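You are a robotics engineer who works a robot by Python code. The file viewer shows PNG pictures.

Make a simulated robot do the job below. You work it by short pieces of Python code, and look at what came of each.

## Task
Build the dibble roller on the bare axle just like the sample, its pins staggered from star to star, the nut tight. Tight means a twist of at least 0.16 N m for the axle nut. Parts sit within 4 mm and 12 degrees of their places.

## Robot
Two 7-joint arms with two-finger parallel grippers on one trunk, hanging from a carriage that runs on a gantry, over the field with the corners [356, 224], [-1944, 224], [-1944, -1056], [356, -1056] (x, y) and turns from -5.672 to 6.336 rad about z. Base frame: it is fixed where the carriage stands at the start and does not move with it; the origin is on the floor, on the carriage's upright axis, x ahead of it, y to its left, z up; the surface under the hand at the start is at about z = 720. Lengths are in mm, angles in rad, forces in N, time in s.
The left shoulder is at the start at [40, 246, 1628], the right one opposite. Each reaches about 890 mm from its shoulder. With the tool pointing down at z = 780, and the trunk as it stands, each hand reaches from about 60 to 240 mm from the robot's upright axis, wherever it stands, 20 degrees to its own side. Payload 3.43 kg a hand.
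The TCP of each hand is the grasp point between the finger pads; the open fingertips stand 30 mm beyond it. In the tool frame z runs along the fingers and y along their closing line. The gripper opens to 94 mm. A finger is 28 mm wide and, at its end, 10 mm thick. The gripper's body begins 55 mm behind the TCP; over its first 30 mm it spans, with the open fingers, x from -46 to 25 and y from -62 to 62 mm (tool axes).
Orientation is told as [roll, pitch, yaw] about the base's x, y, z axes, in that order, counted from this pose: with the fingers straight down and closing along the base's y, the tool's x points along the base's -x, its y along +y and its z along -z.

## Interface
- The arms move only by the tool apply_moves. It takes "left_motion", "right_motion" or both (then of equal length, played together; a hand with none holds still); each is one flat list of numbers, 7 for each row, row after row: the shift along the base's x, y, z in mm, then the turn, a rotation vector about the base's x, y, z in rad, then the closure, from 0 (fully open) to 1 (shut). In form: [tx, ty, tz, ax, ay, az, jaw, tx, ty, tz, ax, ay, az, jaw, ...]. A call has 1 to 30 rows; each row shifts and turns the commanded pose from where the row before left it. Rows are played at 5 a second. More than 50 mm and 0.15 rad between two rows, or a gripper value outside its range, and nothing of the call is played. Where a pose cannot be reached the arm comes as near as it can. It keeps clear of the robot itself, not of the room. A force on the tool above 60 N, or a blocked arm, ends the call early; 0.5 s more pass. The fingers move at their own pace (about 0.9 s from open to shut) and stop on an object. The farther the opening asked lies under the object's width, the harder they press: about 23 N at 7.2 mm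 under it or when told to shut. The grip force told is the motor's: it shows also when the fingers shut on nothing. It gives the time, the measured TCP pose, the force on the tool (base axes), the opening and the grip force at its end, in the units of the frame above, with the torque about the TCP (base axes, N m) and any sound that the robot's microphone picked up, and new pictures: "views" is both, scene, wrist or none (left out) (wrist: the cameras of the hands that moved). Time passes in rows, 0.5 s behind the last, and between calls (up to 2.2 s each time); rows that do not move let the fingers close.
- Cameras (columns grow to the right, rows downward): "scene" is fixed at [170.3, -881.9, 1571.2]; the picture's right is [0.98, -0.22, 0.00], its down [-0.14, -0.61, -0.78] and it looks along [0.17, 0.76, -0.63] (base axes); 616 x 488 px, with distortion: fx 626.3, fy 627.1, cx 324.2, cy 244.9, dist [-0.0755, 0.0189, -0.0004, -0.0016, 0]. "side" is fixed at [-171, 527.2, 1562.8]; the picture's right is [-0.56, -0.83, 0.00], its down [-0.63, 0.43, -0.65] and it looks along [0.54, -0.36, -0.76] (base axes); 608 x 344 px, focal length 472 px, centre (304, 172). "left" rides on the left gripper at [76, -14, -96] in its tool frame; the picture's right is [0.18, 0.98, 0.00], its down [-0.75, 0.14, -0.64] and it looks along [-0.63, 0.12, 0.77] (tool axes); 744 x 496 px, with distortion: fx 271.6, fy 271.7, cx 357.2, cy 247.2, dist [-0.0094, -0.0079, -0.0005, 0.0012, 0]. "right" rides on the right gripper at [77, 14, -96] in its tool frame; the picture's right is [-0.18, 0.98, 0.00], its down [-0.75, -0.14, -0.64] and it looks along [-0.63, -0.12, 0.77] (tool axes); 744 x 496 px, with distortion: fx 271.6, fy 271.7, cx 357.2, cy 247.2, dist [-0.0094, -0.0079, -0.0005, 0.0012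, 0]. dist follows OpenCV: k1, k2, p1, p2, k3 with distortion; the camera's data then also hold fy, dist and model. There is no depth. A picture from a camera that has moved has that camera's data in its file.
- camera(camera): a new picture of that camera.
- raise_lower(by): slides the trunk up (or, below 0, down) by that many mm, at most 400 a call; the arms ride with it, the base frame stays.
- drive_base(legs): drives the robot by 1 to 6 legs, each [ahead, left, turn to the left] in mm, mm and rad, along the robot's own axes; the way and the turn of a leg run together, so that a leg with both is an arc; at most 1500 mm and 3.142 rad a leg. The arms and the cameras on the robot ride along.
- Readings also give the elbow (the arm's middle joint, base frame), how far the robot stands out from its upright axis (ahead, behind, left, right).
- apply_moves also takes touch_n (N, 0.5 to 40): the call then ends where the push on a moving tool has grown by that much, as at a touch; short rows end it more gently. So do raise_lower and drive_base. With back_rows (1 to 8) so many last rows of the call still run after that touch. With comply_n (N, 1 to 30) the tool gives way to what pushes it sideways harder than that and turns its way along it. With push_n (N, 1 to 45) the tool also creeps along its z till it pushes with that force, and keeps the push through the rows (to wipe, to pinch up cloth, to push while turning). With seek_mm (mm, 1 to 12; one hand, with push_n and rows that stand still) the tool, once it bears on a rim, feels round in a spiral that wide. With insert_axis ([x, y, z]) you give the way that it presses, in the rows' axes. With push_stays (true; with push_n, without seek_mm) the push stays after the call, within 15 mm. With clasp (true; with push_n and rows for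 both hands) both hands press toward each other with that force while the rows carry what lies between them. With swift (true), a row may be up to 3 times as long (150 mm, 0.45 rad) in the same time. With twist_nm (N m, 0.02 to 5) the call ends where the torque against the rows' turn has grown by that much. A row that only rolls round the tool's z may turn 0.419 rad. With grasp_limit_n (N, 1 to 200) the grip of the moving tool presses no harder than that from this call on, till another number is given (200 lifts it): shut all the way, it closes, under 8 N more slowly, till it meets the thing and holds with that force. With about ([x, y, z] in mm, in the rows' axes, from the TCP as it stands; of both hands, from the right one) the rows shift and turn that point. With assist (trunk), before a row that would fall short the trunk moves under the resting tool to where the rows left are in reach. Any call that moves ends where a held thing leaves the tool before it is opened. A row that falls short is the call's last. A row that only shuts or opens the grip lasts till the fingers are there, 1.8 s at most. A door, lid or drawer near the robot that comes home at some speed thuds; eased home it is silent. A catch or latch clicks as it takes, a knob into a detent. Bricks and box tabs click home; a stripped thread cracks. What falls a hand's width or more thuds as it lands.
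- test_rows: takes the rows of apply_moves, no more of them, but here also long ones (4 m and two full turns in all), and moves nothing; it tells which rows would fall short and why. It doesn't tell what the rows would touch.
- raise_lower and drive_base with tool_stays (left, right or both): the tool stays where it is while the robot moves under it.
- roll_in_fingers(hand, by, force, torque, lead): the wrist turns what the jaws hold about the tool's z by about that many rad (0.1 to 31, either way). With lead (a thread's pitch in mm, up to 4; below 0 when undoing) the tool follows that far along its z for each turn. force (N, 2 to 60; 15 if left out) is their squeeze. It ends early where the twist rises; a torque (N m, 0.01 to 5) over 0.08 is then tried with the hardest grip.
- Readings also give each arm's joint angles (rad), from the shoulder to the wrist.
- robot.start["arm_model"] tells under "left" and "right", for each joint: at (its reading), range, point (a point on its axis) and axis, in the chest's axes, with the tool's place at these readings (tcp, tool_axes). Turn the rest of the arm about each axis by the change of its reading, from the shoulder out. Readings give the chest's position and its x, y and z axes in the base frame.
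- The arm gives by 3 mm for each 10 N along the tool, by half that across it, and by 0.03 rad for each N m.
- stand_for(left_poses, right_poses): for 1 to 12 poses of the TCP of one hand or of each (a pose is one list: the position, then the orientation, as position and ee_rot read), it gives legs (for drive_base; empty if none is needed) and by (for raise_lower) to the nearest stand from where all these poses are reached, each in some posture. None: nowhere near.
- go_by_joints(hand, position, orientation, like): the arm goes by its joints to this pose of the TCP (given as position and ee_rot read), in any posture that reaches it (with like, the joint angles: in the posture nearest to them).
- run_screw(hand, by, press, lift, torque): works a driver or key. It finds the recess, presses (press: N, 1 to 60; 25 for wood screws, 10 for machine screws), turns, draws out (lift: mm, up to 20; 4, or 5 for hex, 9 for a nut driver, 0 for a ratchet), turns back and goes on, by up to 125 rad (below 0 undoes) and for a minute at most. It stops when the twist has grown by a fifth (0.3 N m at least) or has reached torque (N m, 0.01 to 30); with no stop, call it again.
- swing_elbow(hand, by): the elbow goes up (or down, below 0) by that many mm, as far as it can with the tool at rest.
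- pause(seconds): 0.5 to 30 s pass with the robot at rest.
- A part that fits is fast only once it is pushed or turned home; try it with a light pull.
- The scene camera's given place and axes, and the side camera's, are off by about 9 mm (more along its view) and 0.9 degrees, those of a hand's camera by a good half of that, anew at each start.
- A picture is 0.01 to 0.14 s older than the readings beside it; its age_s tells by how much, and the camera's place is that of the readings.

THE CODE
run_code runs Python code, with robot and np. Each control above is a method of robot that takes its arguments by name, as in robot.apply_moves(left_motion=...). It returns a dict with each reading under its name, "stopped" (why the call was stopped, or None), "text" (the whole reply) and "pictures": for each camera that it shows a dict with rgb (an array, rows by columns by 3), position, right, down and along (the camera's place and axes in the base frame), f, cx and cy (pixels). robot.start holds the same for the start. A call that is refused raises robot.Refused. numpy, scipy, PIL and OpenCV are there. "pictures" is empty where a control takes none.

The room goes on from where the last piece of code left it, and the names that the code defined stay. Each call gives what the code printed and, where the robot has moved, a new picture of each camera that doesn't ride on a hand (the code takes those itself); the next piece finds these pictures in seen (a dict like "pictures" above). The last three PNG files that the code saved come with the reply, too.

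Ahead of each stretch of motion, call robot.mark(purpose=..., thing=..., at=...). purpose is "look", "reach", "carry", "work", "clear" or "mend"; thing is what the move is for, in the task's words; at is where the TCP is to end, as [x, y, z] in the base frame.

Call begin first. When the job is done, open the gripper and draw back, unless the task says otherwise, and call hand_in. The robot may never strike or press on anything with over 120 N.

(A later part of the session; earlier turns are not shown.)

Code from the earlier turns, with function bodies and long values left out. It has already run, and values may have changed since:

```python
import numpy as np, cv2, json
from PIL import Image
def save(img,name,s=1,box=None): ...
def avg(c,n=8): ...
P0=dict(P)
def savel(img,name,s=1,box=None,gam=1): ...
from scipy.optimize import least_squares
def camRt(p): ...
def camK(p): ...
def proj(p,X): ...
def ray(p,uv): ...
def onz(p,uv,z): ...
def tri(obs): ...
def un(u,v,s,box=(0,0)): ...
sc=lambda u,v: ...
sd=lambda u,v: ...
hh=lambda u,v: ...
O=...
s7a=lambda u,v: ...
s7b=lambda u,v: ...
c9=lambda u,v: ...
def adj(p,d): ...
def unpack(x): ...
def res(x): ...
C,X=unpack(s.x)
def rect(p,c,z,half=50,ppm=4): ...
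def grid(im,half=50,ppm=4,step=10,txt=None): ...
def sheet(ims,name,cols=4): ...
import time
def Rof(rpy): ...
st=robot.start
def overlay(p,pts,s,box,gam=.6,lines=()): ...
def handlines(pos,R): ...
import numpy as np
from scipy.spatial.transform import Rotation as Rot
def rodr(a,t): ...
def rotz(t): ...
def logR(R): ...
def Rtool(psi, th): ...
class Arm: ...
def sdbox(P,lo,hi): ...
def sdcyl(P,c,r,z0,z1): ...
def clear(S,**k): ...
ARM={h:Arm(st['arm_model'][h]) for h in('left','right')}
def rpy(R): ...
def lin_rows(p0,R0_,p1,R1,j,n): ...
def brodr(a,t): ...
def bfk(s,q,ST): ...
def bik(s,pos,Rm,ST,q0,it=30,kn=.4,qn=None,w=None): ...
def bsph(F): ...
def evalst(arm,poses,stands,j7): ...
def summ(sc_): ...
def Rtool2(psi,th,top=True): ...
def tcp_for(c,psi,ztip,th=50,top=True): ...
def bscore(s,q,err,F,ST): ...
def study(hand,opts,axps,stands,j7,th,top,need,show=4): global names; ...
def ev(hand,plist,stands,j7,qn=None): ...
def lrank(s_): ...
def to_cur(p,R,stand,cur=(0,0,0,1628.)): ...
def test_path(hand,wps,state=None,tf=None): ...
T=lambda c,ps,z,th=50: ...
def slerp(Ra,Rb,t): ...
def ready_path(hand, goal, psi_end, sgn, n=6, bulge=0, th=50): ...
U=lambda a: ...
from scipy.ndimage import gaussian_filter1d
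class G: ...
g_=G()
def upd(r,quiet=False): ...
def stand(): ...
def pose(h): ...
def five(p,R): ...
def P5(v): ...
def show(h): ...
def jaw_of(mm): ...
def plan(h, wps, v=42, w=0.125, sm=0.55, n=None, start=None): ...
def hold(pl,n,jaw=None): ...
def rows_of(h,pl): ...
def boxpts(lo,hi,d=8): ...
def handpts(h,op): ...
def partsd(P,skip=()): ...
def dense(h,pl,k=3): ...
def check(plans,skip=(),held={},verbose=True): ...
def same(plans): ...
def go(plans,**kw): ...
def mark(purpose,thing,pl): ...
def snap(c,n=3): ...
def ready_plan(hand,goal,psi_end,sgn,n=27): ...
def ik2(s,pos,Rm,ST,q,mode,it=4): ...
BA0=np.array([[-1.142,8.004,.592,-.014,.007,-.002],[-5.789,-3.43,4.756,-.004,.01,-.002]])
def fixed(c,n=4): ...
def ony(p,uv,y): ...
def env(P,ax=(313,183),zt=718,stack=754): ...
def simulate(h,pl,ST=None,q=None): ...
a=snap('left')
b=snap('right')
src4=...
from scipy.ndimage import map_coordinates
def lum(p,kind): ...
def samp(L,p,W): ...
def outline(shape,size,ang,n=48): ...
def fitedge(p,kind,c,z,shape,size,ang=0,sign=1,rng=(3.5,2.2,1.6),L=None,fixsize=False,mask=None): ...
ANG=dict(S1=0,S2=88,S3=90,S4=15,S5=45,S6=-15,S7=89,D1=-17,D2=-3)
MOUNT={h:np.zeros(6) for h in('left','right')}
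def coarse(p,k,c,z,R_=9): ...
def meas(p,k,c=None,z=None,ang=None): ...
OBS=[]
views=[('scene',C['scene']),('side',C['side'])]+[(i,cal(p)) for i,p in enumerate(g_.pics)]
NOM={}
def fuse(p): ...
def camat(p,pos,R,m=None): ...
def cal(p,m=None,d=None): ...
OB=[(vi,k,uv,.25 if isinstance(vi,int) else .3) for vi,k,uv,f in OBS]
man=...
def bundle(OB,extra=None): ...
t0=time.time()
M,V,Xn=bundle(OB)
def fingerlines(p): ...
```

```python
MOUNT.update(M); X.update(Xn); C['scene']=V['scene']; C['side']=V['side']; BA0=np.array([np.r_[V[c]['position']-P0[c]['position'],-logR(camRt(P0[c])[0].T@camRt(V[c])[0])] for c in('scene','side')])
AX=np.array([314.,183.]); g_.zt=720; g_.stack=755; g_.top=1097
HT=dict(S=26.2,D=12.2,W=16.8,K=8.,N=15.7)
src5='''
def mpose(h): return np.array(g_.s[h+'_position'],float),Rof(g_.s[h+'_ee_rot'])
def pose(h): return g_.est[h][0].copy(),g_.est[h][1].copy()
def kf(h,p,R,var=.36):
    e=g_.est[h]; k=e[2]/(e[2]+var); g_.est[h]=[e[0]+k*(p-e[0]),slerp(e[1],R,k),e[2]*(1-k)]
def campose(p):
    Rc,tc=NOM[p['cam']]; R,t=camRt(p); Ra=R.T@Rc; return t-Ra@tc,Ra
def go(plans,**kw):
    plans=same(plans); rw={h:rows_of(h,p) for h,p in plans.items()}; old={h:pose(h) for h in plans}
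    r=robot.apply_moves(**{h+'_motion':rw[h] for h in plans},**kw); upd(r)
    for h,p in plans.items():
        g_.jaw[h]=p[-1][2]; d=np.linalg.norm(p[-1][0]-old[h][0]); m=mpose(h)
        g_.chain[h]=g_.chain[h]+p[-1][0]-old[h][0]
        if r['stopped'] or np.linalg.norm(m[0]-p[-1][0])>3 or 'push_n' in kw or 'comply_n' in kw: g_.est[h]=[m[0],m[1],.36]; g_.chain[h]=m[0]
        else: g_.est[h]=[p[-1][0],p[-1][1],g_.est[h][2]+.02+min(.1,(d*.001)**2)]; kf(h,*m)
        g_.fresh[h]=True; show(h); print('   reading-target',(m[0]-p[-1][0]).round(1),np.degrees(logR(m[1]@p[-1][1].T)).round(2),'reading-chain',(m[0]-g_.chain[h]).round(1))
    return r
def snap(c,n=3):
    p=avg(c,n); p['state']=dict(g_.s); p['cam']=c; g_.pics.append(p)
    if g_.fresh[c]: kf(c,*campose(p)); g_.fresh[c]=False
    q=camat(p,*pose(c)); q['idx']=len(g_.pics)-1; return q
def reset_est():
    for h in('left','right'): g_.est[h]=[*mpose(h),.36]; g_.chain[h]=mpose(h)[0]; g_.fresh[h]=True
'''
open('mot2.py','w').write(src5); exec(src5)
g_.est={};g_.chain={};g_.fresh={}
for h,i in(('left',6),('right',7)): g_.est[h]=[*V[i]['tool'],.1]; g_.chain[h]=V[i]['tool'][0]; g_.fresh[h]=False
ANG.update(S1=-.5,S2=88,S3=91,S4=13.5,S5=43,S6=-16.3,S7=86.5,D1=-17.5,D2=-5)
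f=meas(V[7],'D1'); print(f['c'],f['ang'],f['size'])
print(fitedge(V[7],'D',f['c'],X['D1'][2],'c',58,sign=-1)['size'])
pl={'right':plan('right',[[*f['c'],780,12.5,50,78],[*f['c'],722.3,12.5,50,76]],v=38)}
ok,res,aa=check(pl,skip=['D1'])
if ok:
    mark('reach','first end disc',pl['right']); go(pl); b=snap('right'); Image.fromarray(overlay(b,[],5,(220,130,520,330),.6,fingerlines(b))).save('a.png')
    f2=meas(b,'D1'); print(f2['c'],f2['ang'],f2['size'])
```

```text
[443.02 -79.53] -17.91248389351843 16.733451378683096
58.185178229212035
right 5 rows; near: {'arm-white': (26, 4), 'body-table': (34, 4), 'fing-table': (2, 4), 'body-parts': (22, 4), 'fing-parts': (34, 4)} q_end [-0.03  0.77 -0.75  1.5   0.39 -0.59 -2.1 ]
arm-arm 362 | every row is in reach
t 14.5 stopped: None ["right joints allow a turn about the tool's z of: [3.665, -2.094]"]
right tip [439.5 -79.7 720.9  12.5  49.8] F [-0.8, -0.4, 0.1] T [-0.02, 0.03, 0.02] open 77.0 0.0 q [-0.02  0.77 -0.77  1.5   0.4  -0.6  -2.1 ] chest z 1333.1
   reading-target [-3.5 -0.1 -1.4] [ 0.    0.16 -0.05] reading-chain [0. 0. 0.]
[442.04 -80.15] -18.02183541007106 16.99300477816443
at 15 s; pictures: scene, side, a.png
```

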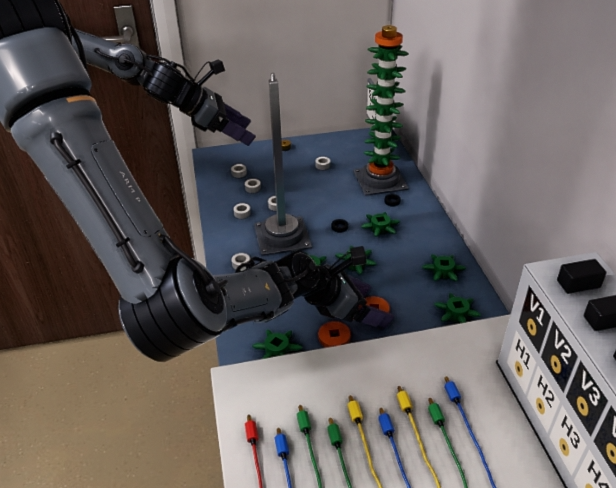

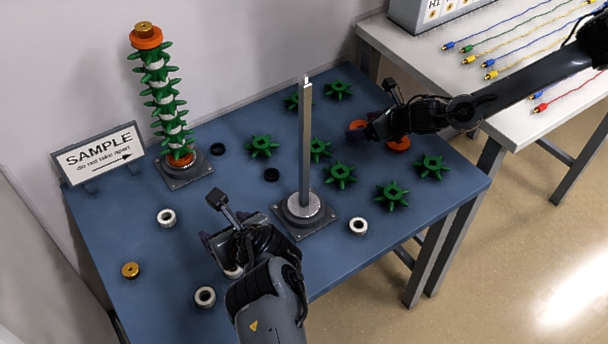

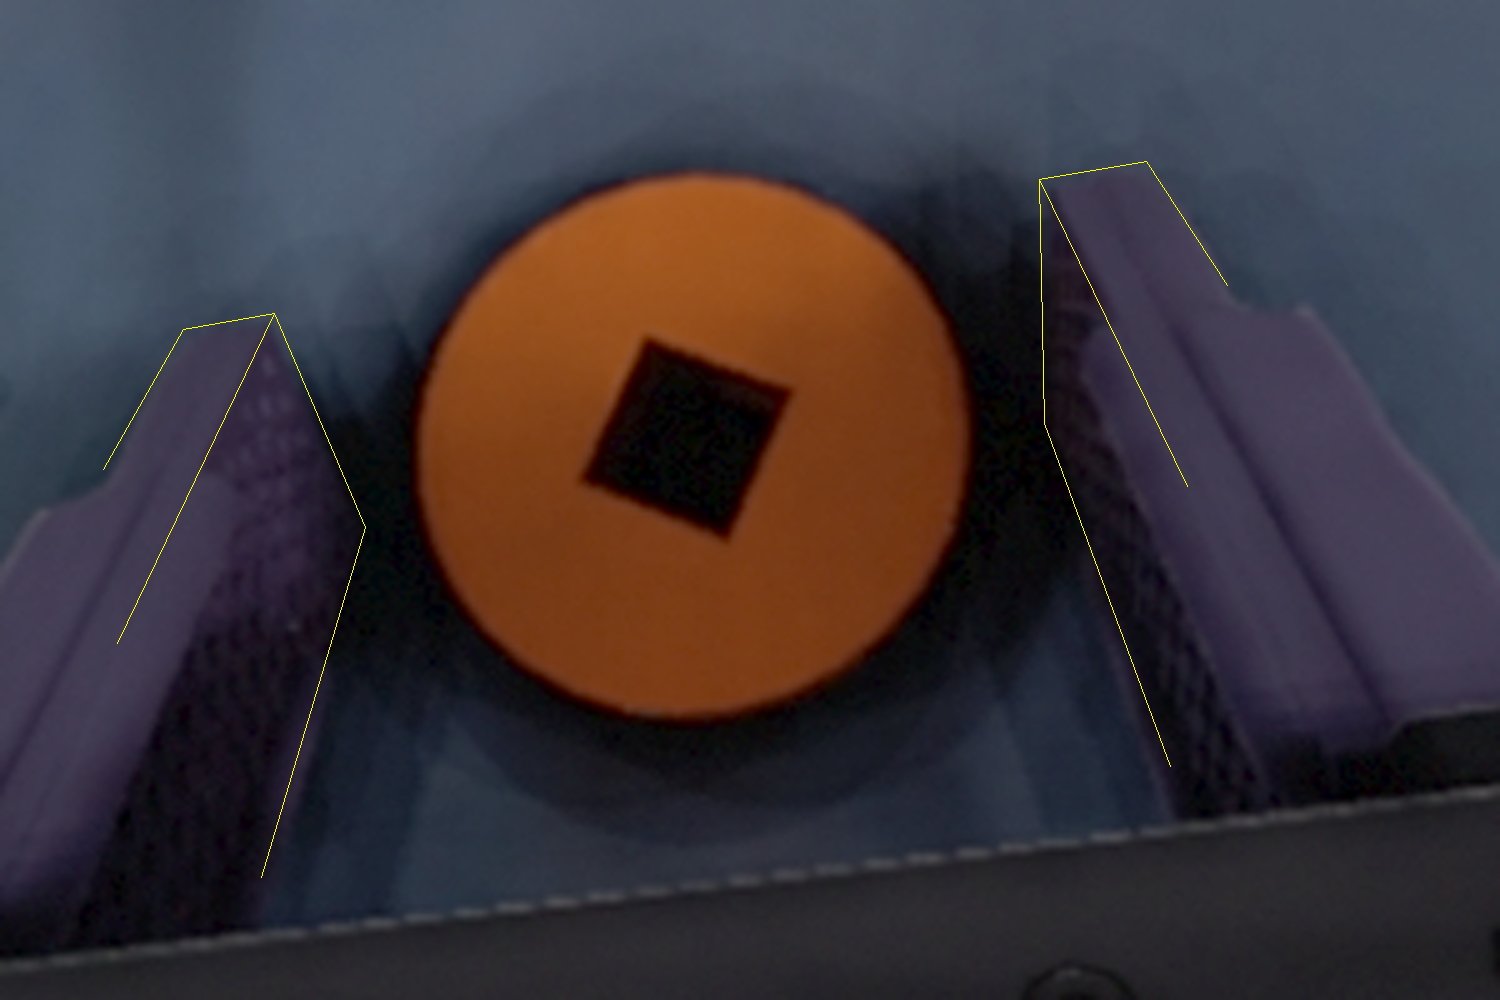

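```python
def rel(h,c):
    v=five(*pose(h)); d=np.array(c[:2])-v[:2]; return np.array([d@U(v[3]),d@U(v[3]+90)])
b=snap('right'); f2=meas(b,'D1'); print(five(*pose('right')),five(*campose(b)),five(*campose(g_.pics[-2])),rel('right',f2['c']),fitedge(b,'D',f2['c'],X['D1'][2],'c',58,sign=-1)['size'])
v=five(*pose('right'))
def grip(h,c,z,psi,th=50,n=4):
    p,R=P5([c[0],c[1],z,psi,th]); return [(p,R,g_.jaw[h])]+[(p,R,1.)]*n
pl={'right':grip('right',f2['c']-.5*U(12.5),max(v[2],721.5),12.5,n=3)}
mark('reach','first end disc',pl['right']); go(pl)
b=snap('right'); Image.fromarray(overlay(b,[],5,(220,130,520,330),.6,fingerlines(b))).save('a.png')
f2=meas(b,'D1'); print(f2['c'],f2['ang'],f2['size'],rel('right',f2['c']),fitedge(b,'D',f2['c'],X['D1'][2],'c',58,sign=-1)['size'])
```

```text
[440.24 -79.88 721.5   12.4   49.86] [439.54 -81.21 717.52  12.37  49.84] [441.   -80.07 722.15  12.35  49.87] [ 1.71 -0.66] 57.74333447110753
t 16.2 stopped: None ["right joints allow a turn about the tool's z of: [3.665, -2.094]"]
right tip [441.6 -80.1 721.3  12.5  50.1] F [-0.9, -0.1, 3.2] T [0.02, 0.02, -0.02] open 56.2 23.3 q [-0.02  0.77 -0.77  1.5   0.41 -0.59 -2.1 ] chest z 1333.1
   reading-target [ 0.1  0.5 -0.5] [-0.09 -0.27 -0.04] reading-chain [0.9 0.3 0.1]
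[442.17 -80.01] -18.046330224368198 17.080603131586983 [ 0.45 -0.09] 57.80094972082861
at 16 s; pictures: scene, side, a.png
```

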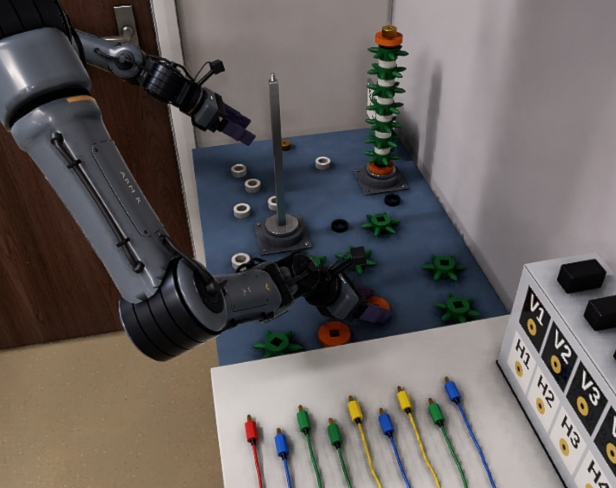

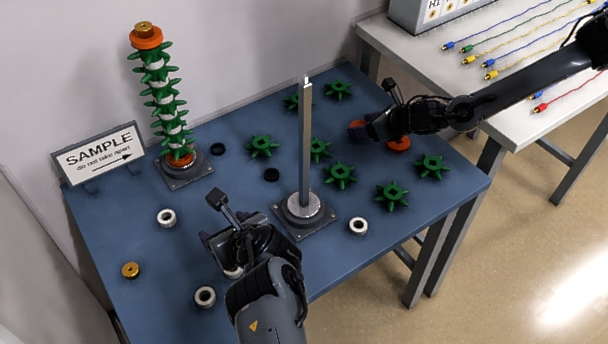

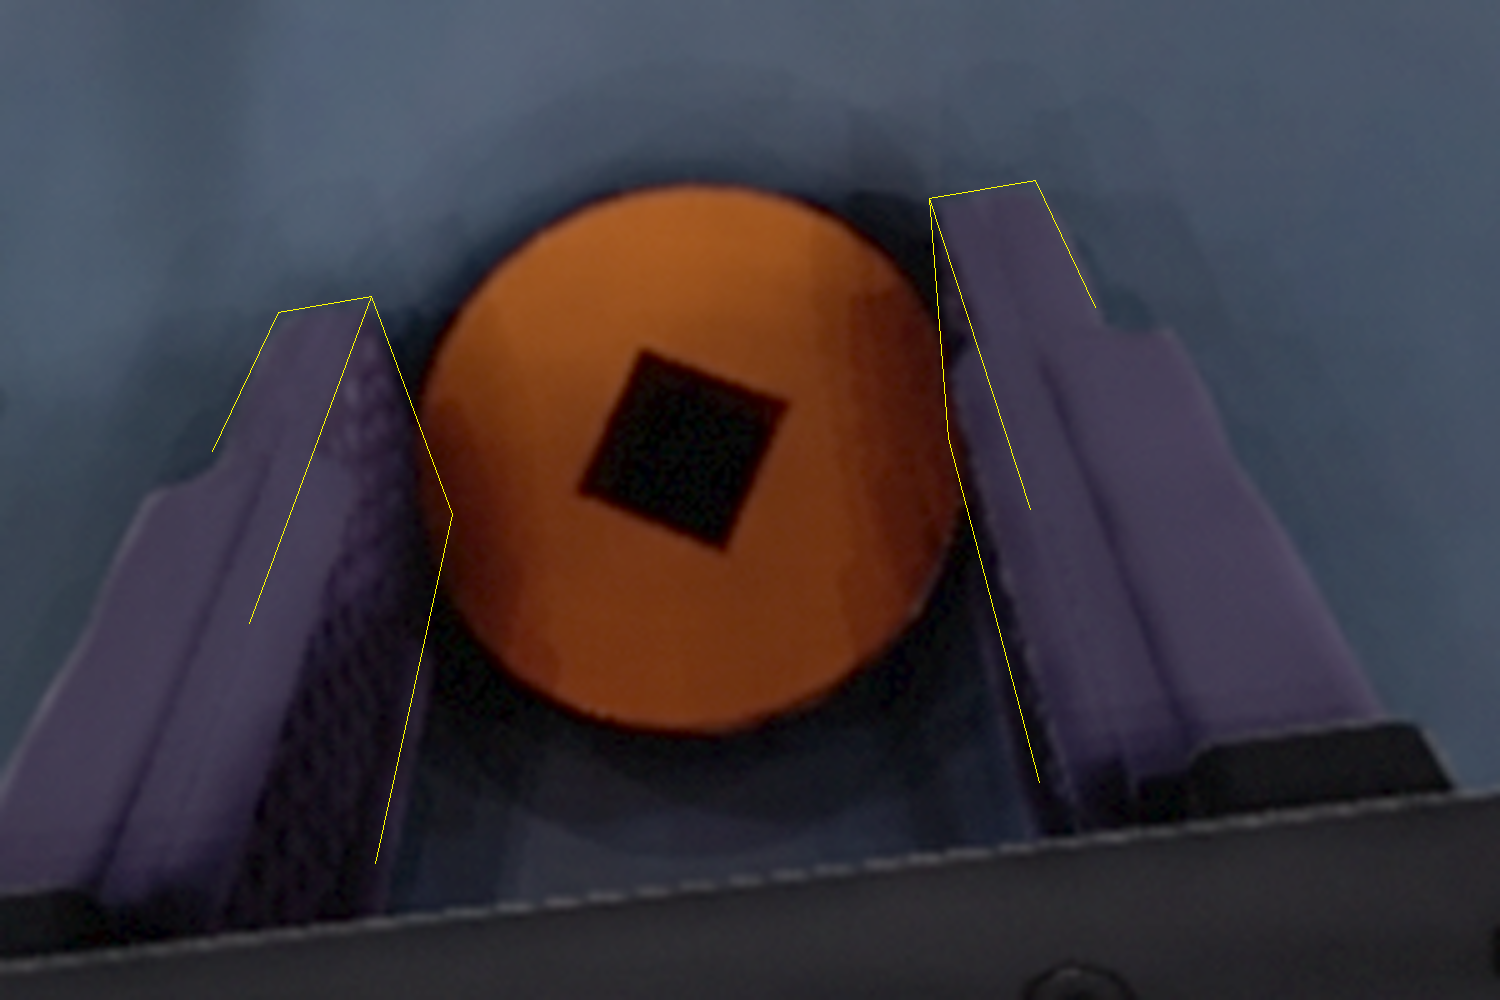

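```python
def inhand(h,f,ztop):
    pos,R=pose(h); v=five(pos,R); g_.held[h]=dict(c=R.T@(np.r_[f['c'],ztop]-pos),up=R.T@np.array([0,0,1.]),da=f['ang']-v[3],top=ztop-v[2]); print('in hand',g_.held[h])
g_.held={}; inhand('right',f2,X['D1'][2]); g_.loose.remove('D1')
pa=31.2; vw=AX-55*U(pa)-22*U(pa+90)
pl={'right':plan('right',[[442,-80,785,14,50,0],[345,45,950,pa,50,0],[*vw,1099,pa,50,0]])}
ok,res,aa=check(pl,held={'right':(56,29,1.5)})
if ok:
    mark('carry','first end disc',pl['right']); go(pl); b=snap('right'); savel(b['rgb'],'a.png',5,(220,100,520,330),.7)
```

```text
in hand {'c': array([-5.74,  0.1 , 23.69]), 'up': array([ 0.77,  0.  , -0.64]), 'da': np.float64(-30.513807168176868), 'top': np.float64(10.384081791416293)}
right 13 rows; near: {'arm-white': (27, 0), 'fing-axle': (24, 11), 'fing-table': (8, 0), 'body-parts': (27, 0), 'held-axle': (19, 12)} q_end [ 0.11  0.21 -0.36  2.48 -0.61 -1.73 -2.15]
arm-arm 207 | every row is in reach
t 19.9 stopped: None ["right joints allow a turn about the tool's z of: [5.411, -0.698]"]
right tip [ 281.8  135.6 1096.    31.6   49.8] F [0.0, 1.2, -0.8] T [0.01, -0.01, 0.01] open 56.2 23.0 q [ 0.24  0.48 -0.6   2.48 -0.15 -1.7  -2.26] chest z 1332.6
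   reading-target [ 3.5  0.1 -3. ] [-0.36 -0.04  0.41] reading-chain [0. 0. 0.]
at 20 s; pictures: scene, side, a.png
```

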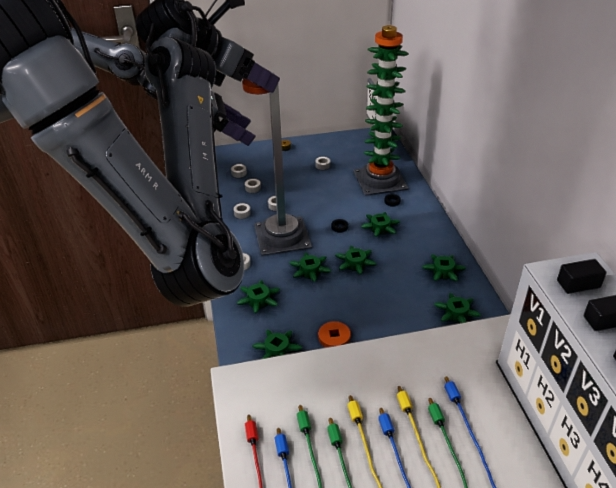

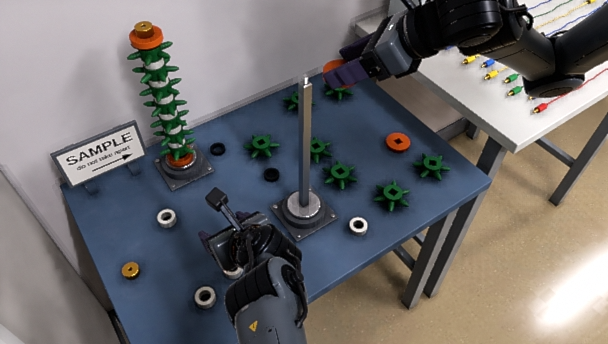

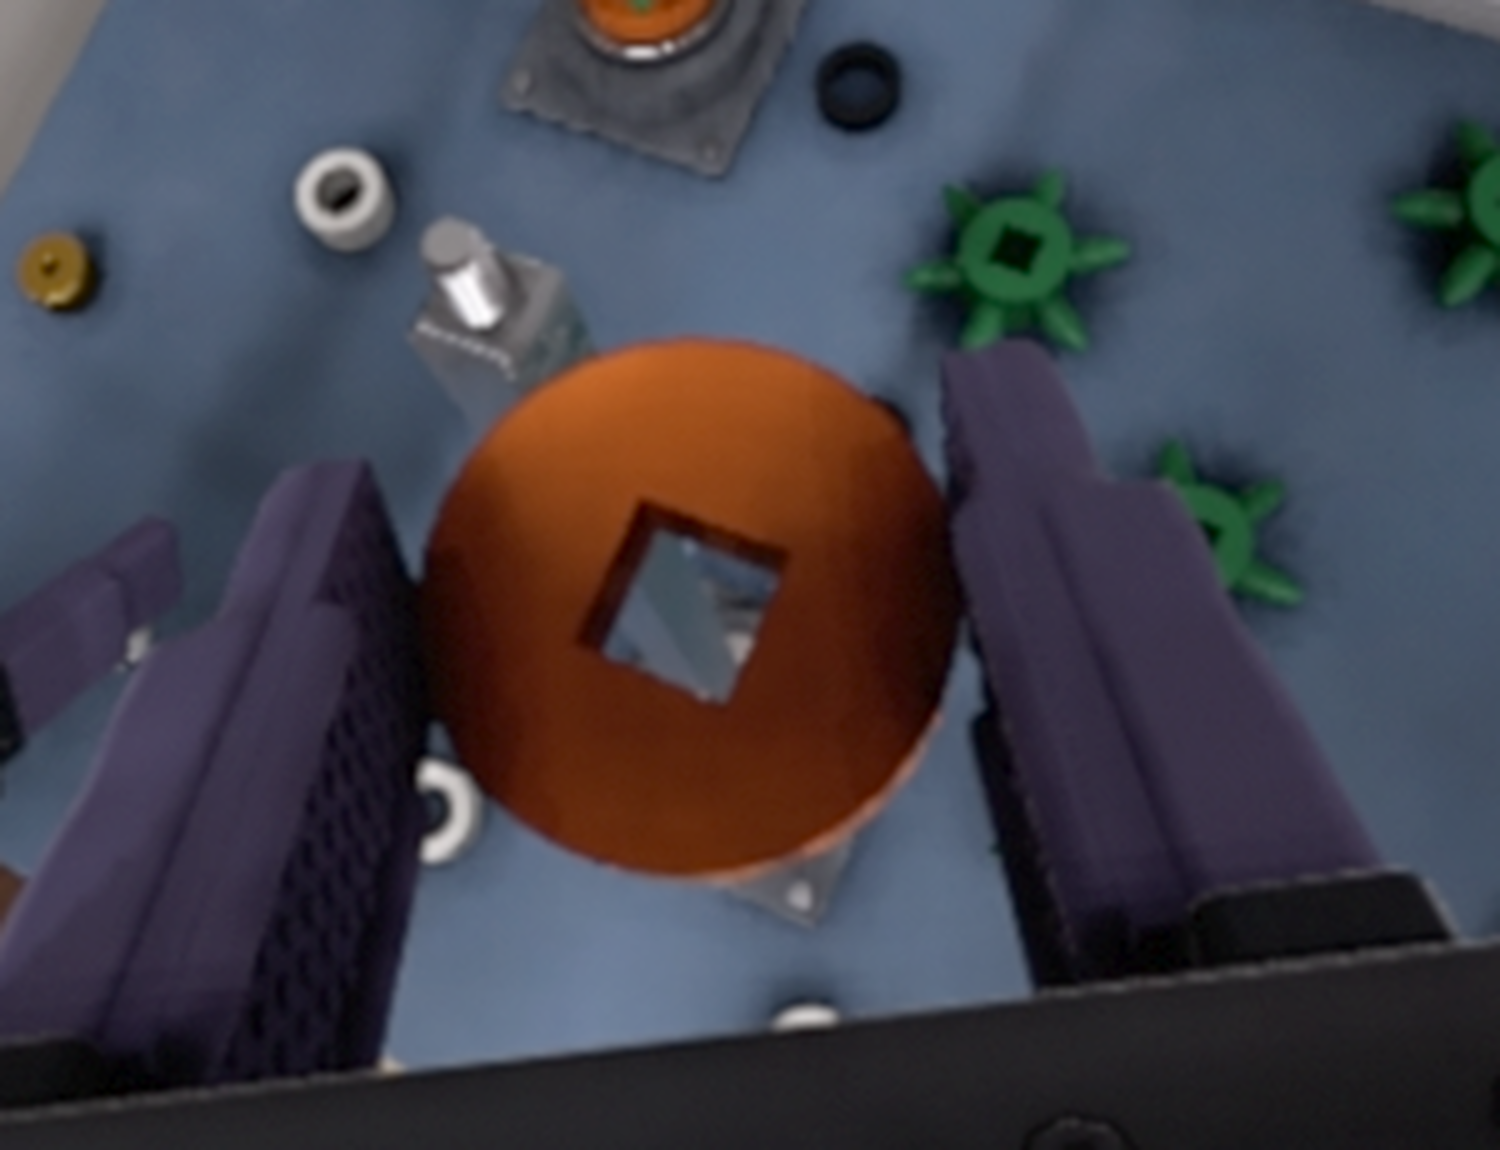

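```python
print(five(*campose(b)))
for i in range(4):
    r=robot.camera(camera='right'); p=r['pictures']['right']; p['cam']='right'; print(five(*campose(p)),p['age_s'],[k for k in r if k!='pictures'],r['text'][:200])
b=snap('right',6)
t5=lambda u,v: un(u,v,5,(220,100))
print(five(*pose('right')),onz(b,[t5(448,243)],1095.6))
Tn=tri([(b,t5(448,243)),(V[4],hh(1126,471)),(V[5],hh(53,751)),(C['side'],s7a(322,122))]); print(Tn)
ims=[grid(rect(b,AX,z,20,20),20,20,2,txt=str(z)) for z in(1095,1081)]
sheet(ims,'a.png',2)
print(ARM['right'].fk(g_.s['right_joint angles'],stand())[0],g_.s['right_position'])
```

```text
[ 282.08  134.72 1091.8    31.45   49.93]
[ 282.73  136.81 1095.59   31.35   50.05] 0.045 ['stopped', 'text', 'taken'] taken
[ 282.73  136.81 1095.59   31.35   50.05] 0.045 ['stopped', 'text', 'taken'] taken
[ 282.73  136.81 1095.59   31.35   50.05] 0.045 ['stopped', 'text', 'taken'] taken
[ 282.73  136.81 1095.59   31.35   50.05] 0.045 ['stopped', 'text', 'taken'] taken
[ 282.28  136.22 1095.78   31.48   49.95] [[ 314.08  183.84 1095.6 ]]
[ 313.73  183.51 1095.13]
[ 270.07  129.3  1125.41] [269.9, 128.5, 1126.0]
at 20 s; pictures: a.png
```

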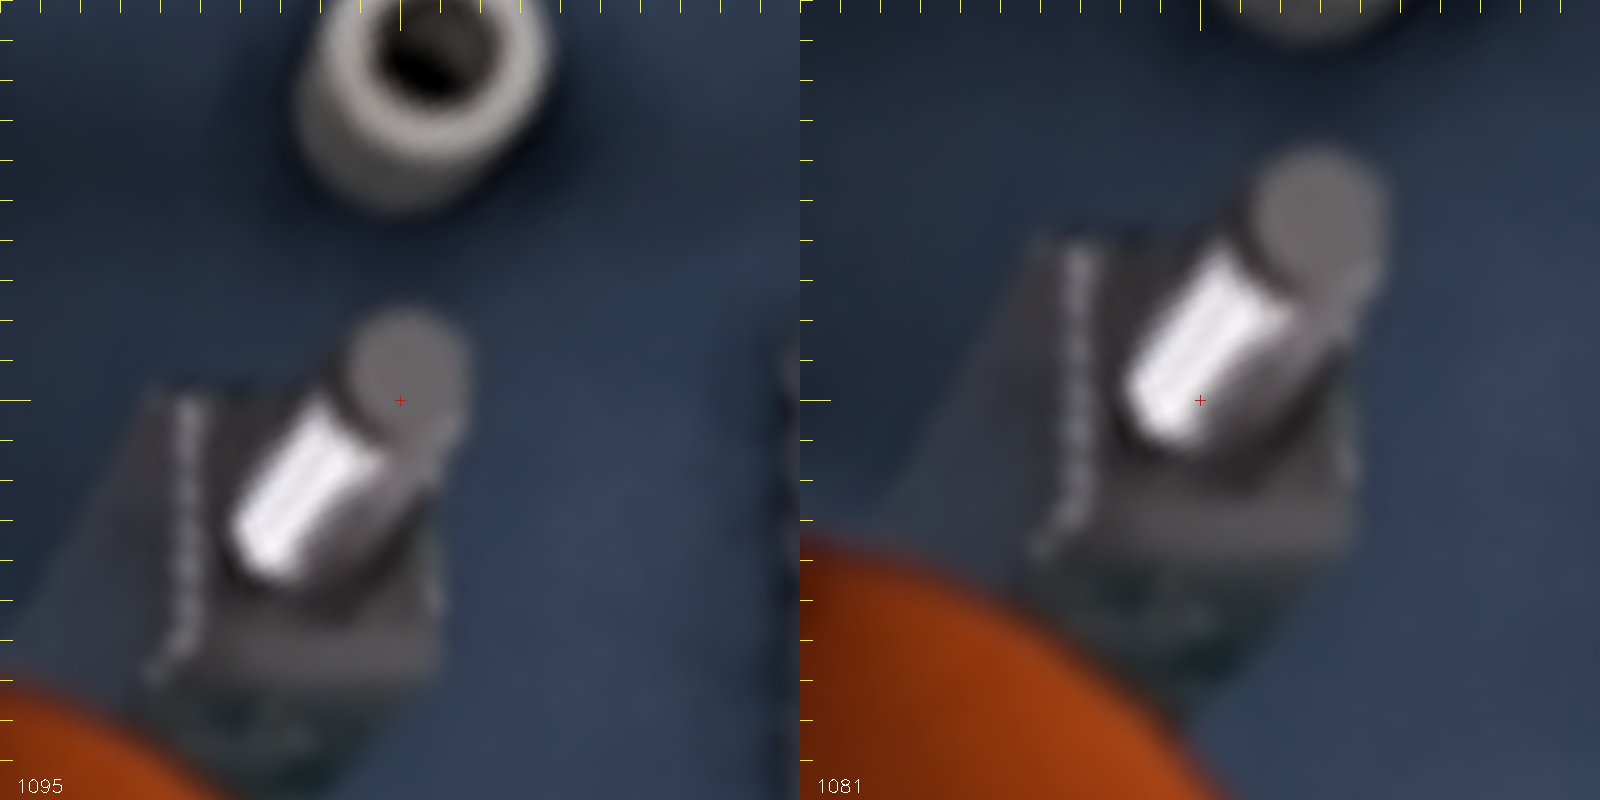

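```python
AX=np.array([314.,183.5]); AANG=0.2
def over(h,z,psi,ax=None):
    # tip pose that puts the held part's middle on the axle
    ax=AX if ax is None else ax; p,R=P5([ax[0],ax[1],z,psi,g_.th]); c=p+R@g_.held[h]['c']; return np.r_[2*ax-c[:2],z,psi,g_.th]
g_.th=50
pa=AANG-g_.held['right']['da']; o=over('right',1103,pa); v=five(*pose('right'))
pl={'right':plan('right',[np.r_[v[:2]*.7+o[:2]*.3,1104,pa,50],o],v=25,sm=.3)}
print(o,[five(p,R)[:3].round(1).tolist() for p,R,j in pl['right']])
ok,res,aa=check(pl,held={'right':(56,29,1.8)})
if ok:
    mark('carry','first end disc',pl['right']); go(pl); b=snap('right'); print(five(*campose(g_.pics[-1])),five(*pose('right')))
    Image.fromarray(overlay(b,[[*AX,1095.3]],8,(290,160,430,290),.7)).save('a.png')
```

```text
[ 313.54  183.34 1103.     30.71   50.  ] [[287.5, 144.1, 1100.1], [298.5, 160.7, 1103.6], [310.1, 178.1, 1103.2], [313.5, 183.3, 1103.0]]
right 4 rows; near: {'fing-axle': (16, 2), 'held-axle': (2, 1)} q_end [ 0.37  0.36 -0.62  2.31 -0.17 -1.7  -2.28]
arm-arm 173 | every row is in reach
t 21.2 stopped: None ["right joints allow a turn about the tool's z of: [5.76, -0.873]"]
right tip [ 311.5  182.5 1105.5   30.7   50.1] F [-1.0, -0.1, -1.1] T [0.0, -0.03, -0.01] open 56.2 22.5 q [ 0.38  0.36 -0.62  2.31 -0.17 -1.7  -2.27] chest z 1332.6
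   reading-target [-2.  -1.   2.5] [ 0.23 -0.02 -0.04] reading-chain [0. 0. 0.]
[ 311.98  181.34 1105.54   30.4    50.1 ] [ 311.76  181.9  1105.53   30.54   50.12]
at 21 s; pictures: scene, side, a.png
```

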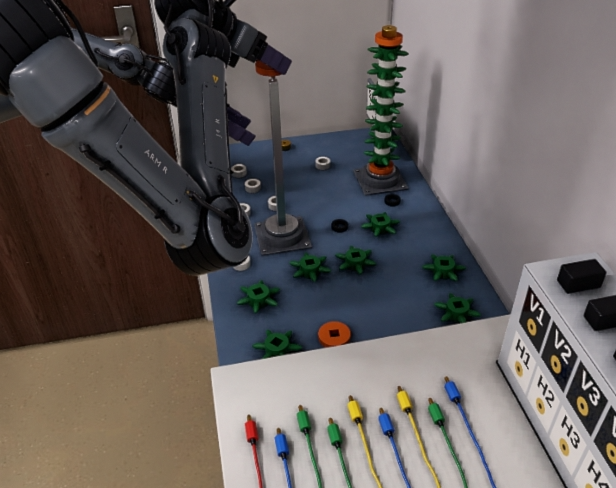

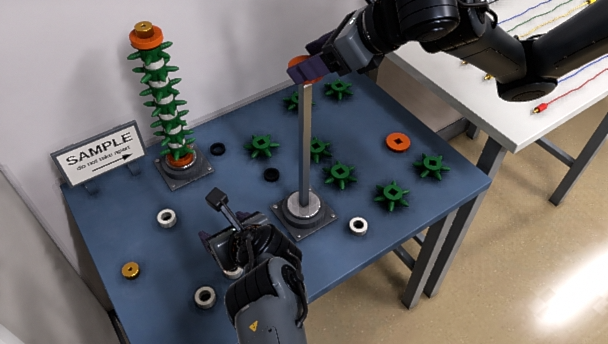

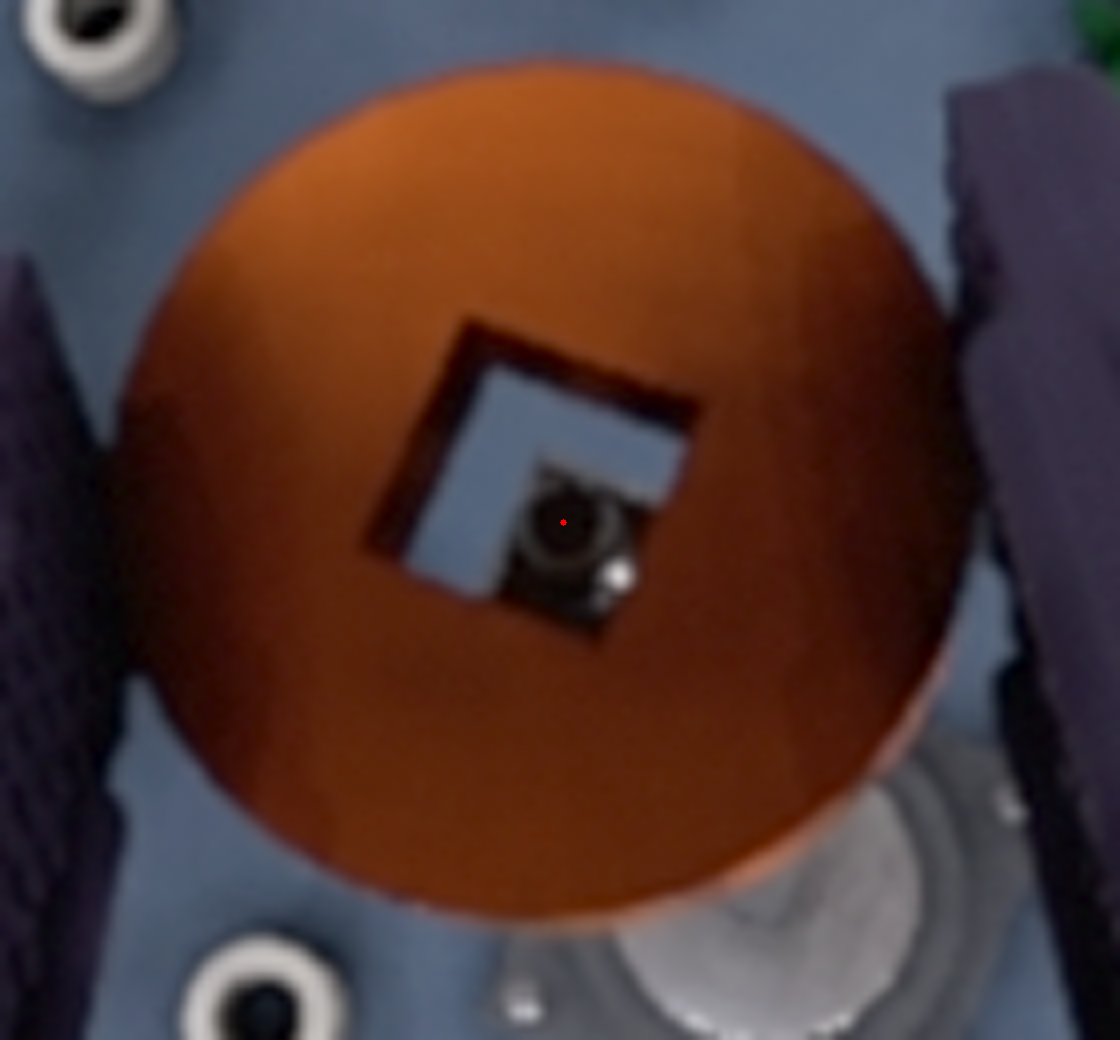

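```python
AX=np.array([314.15,183.3])
o=over('right',1098,pa)
pl={'right':[(*P5(np.r_[o[:2],z,o[3:]]),1.) for z in(1100,1093,1086,1080,1074,1068,1062)]}
mark('carry','first end disc',pl['right']); go(pl,touch_n=7); b=snap('right'); print(five(*campose(g_.pics[-1])),five(*pose('right')))
Image.fromarray(overlay(b,[[*AX,1095.3]],8,(290,130,430,290),.7)).save('a.png')
```

```text
t 23.3 stopped: None ["right joints allow a turn about the tool's z of: [5.76, -1.396]"]
right tip [ 314.1  182.9 1061.5   30.7   50. ] F [-1.2, 0.2, -0.4] T [0.0, 0.02, 0.03] open 56.2 23.1 q [ 0.38  0.48 -0.72  2.26 -0.19 -1.58 -2.11] chest z 1332.6
   reading-target [ 1.2 -0.7 -1.3] [ 0.17  0.15 -0.05] reading-chain [ 1.4 -1.2 -1.3]
[ 314.18  181.96 1061.06   30.6    49.96] [ 314.13  182.67 1061.4    30.67   49.98]
at 23 s; pictures: scene, side, a.png
```

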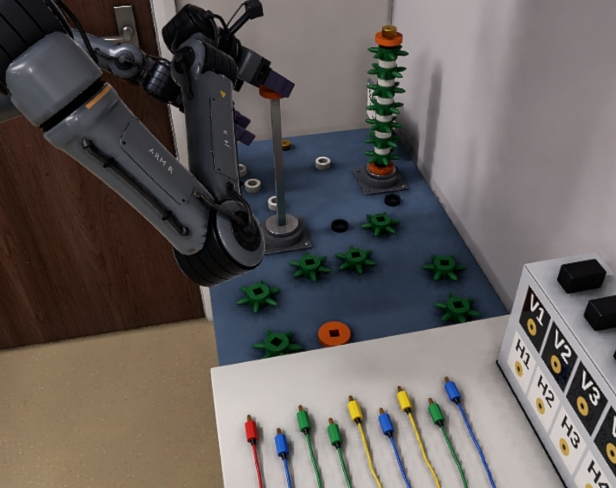

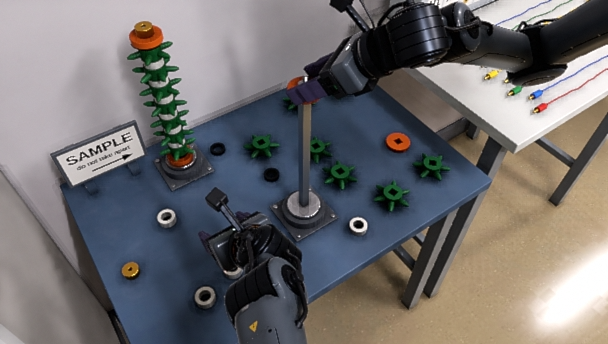

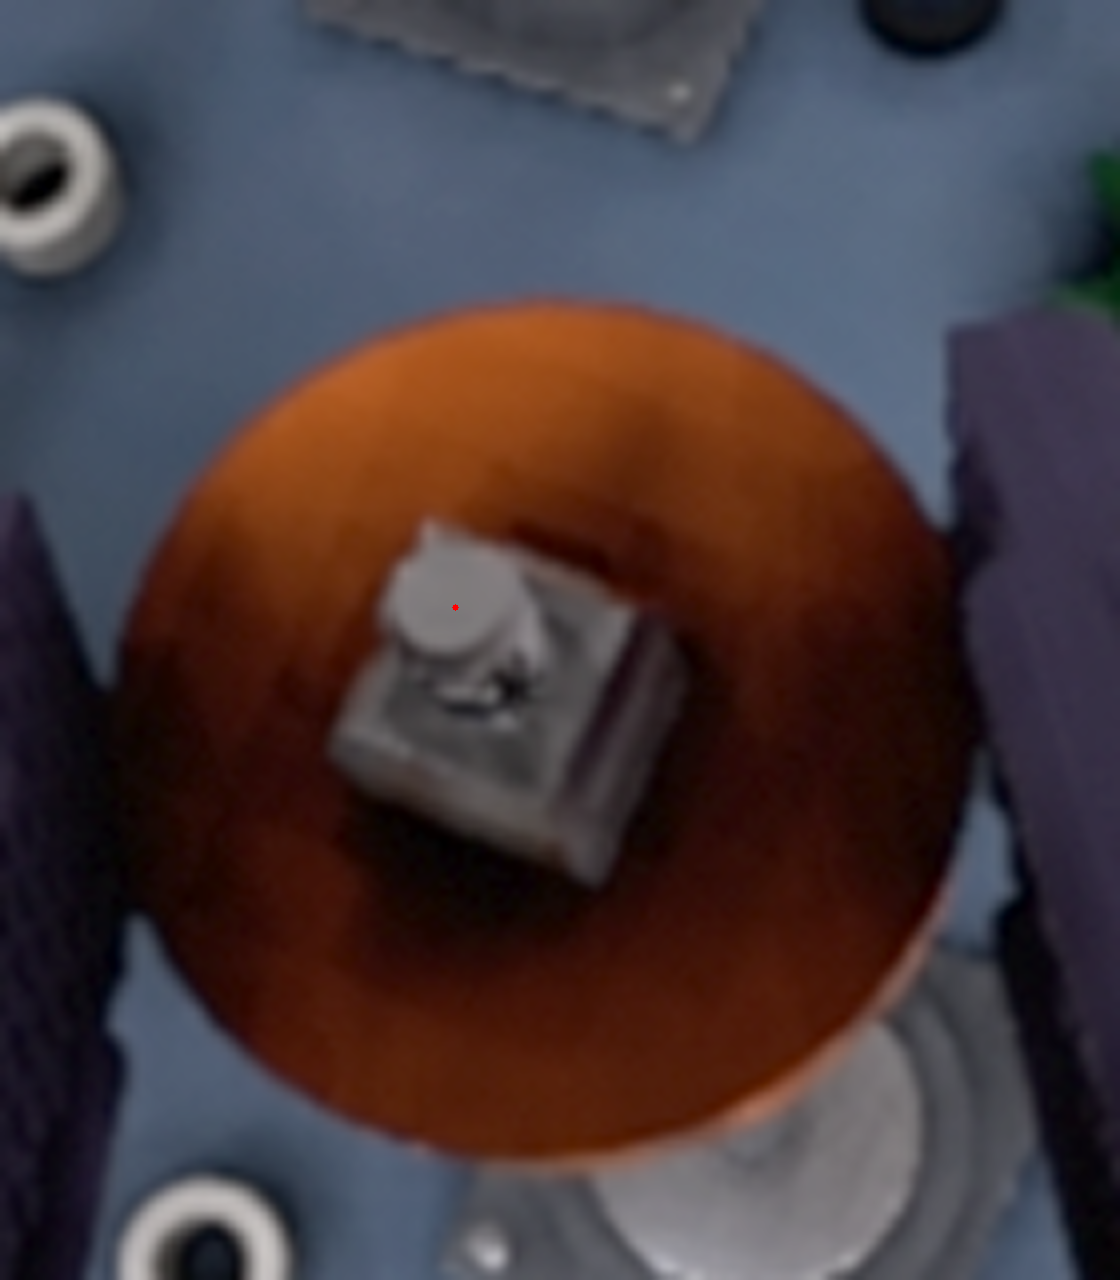

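```python
v=five(*pose('right'))
pl={'right':plan('right',[np.r_[v[:2],955,v[3:]]],v=30)}
ok,res,aa=check({'right':plan('right',[np.r_[v[:2],759,v[3:]]],v=30)},held={'right':(56,29,1.8)})
if ok:
    mark('carry','first end disc',[P5(np.r_[v[:2],758,v[3:]])]); go(pl)
    s1=fixed('scene');s2=fixed('side'); bb=snap('right')
    pos,R=pose('right'); cp=bb['position']; print(cp,np.hypot(*(cp[:2]-AX)))
    Image.fromarray(overlay(s1,[cp,[*AX,1095.3]],8,(190,30,330,190),.6)).save('a.png')
    Image.fromarray(overlay(s2,[cp,[*AX,1095.3]],8,(270,30,410,170),.6)).save('b.png')
```

```text
right 12 rows; near: {'body-axle': (3, 11), 'fing-axle': (16, 0), 'fing-stack': (4, 11)} q_end [ 0.91  0.49 -2.04  1.57  0.39 -1.07 -1.5 ]
arm-arm 97 | every row is in reach
t 24.6 stopped: None ["right joints allow a turn about the tool's z of: [4.887, -3.316]"]
right tip [314.1 182.7 955.   30.7  50. ] F [-2.3, 1.2, 0.5] T [0.03, 0.04, 0.04] open 56.2 22.6 q [ 0.76  0.74 -1.37  2.1  -0.1  -1.35 -1.62] chest z 1332.6
   reading-target [ 0.1 -0.2 -0. ] [0.33 0.08 0.01] reading-chain [ 0.8 -1.3 -0.6]
[ 287.82  148.96 1100.8 ] 43.26924231616122
at 25 s; pictures: scene, side, a.png, b.png
```

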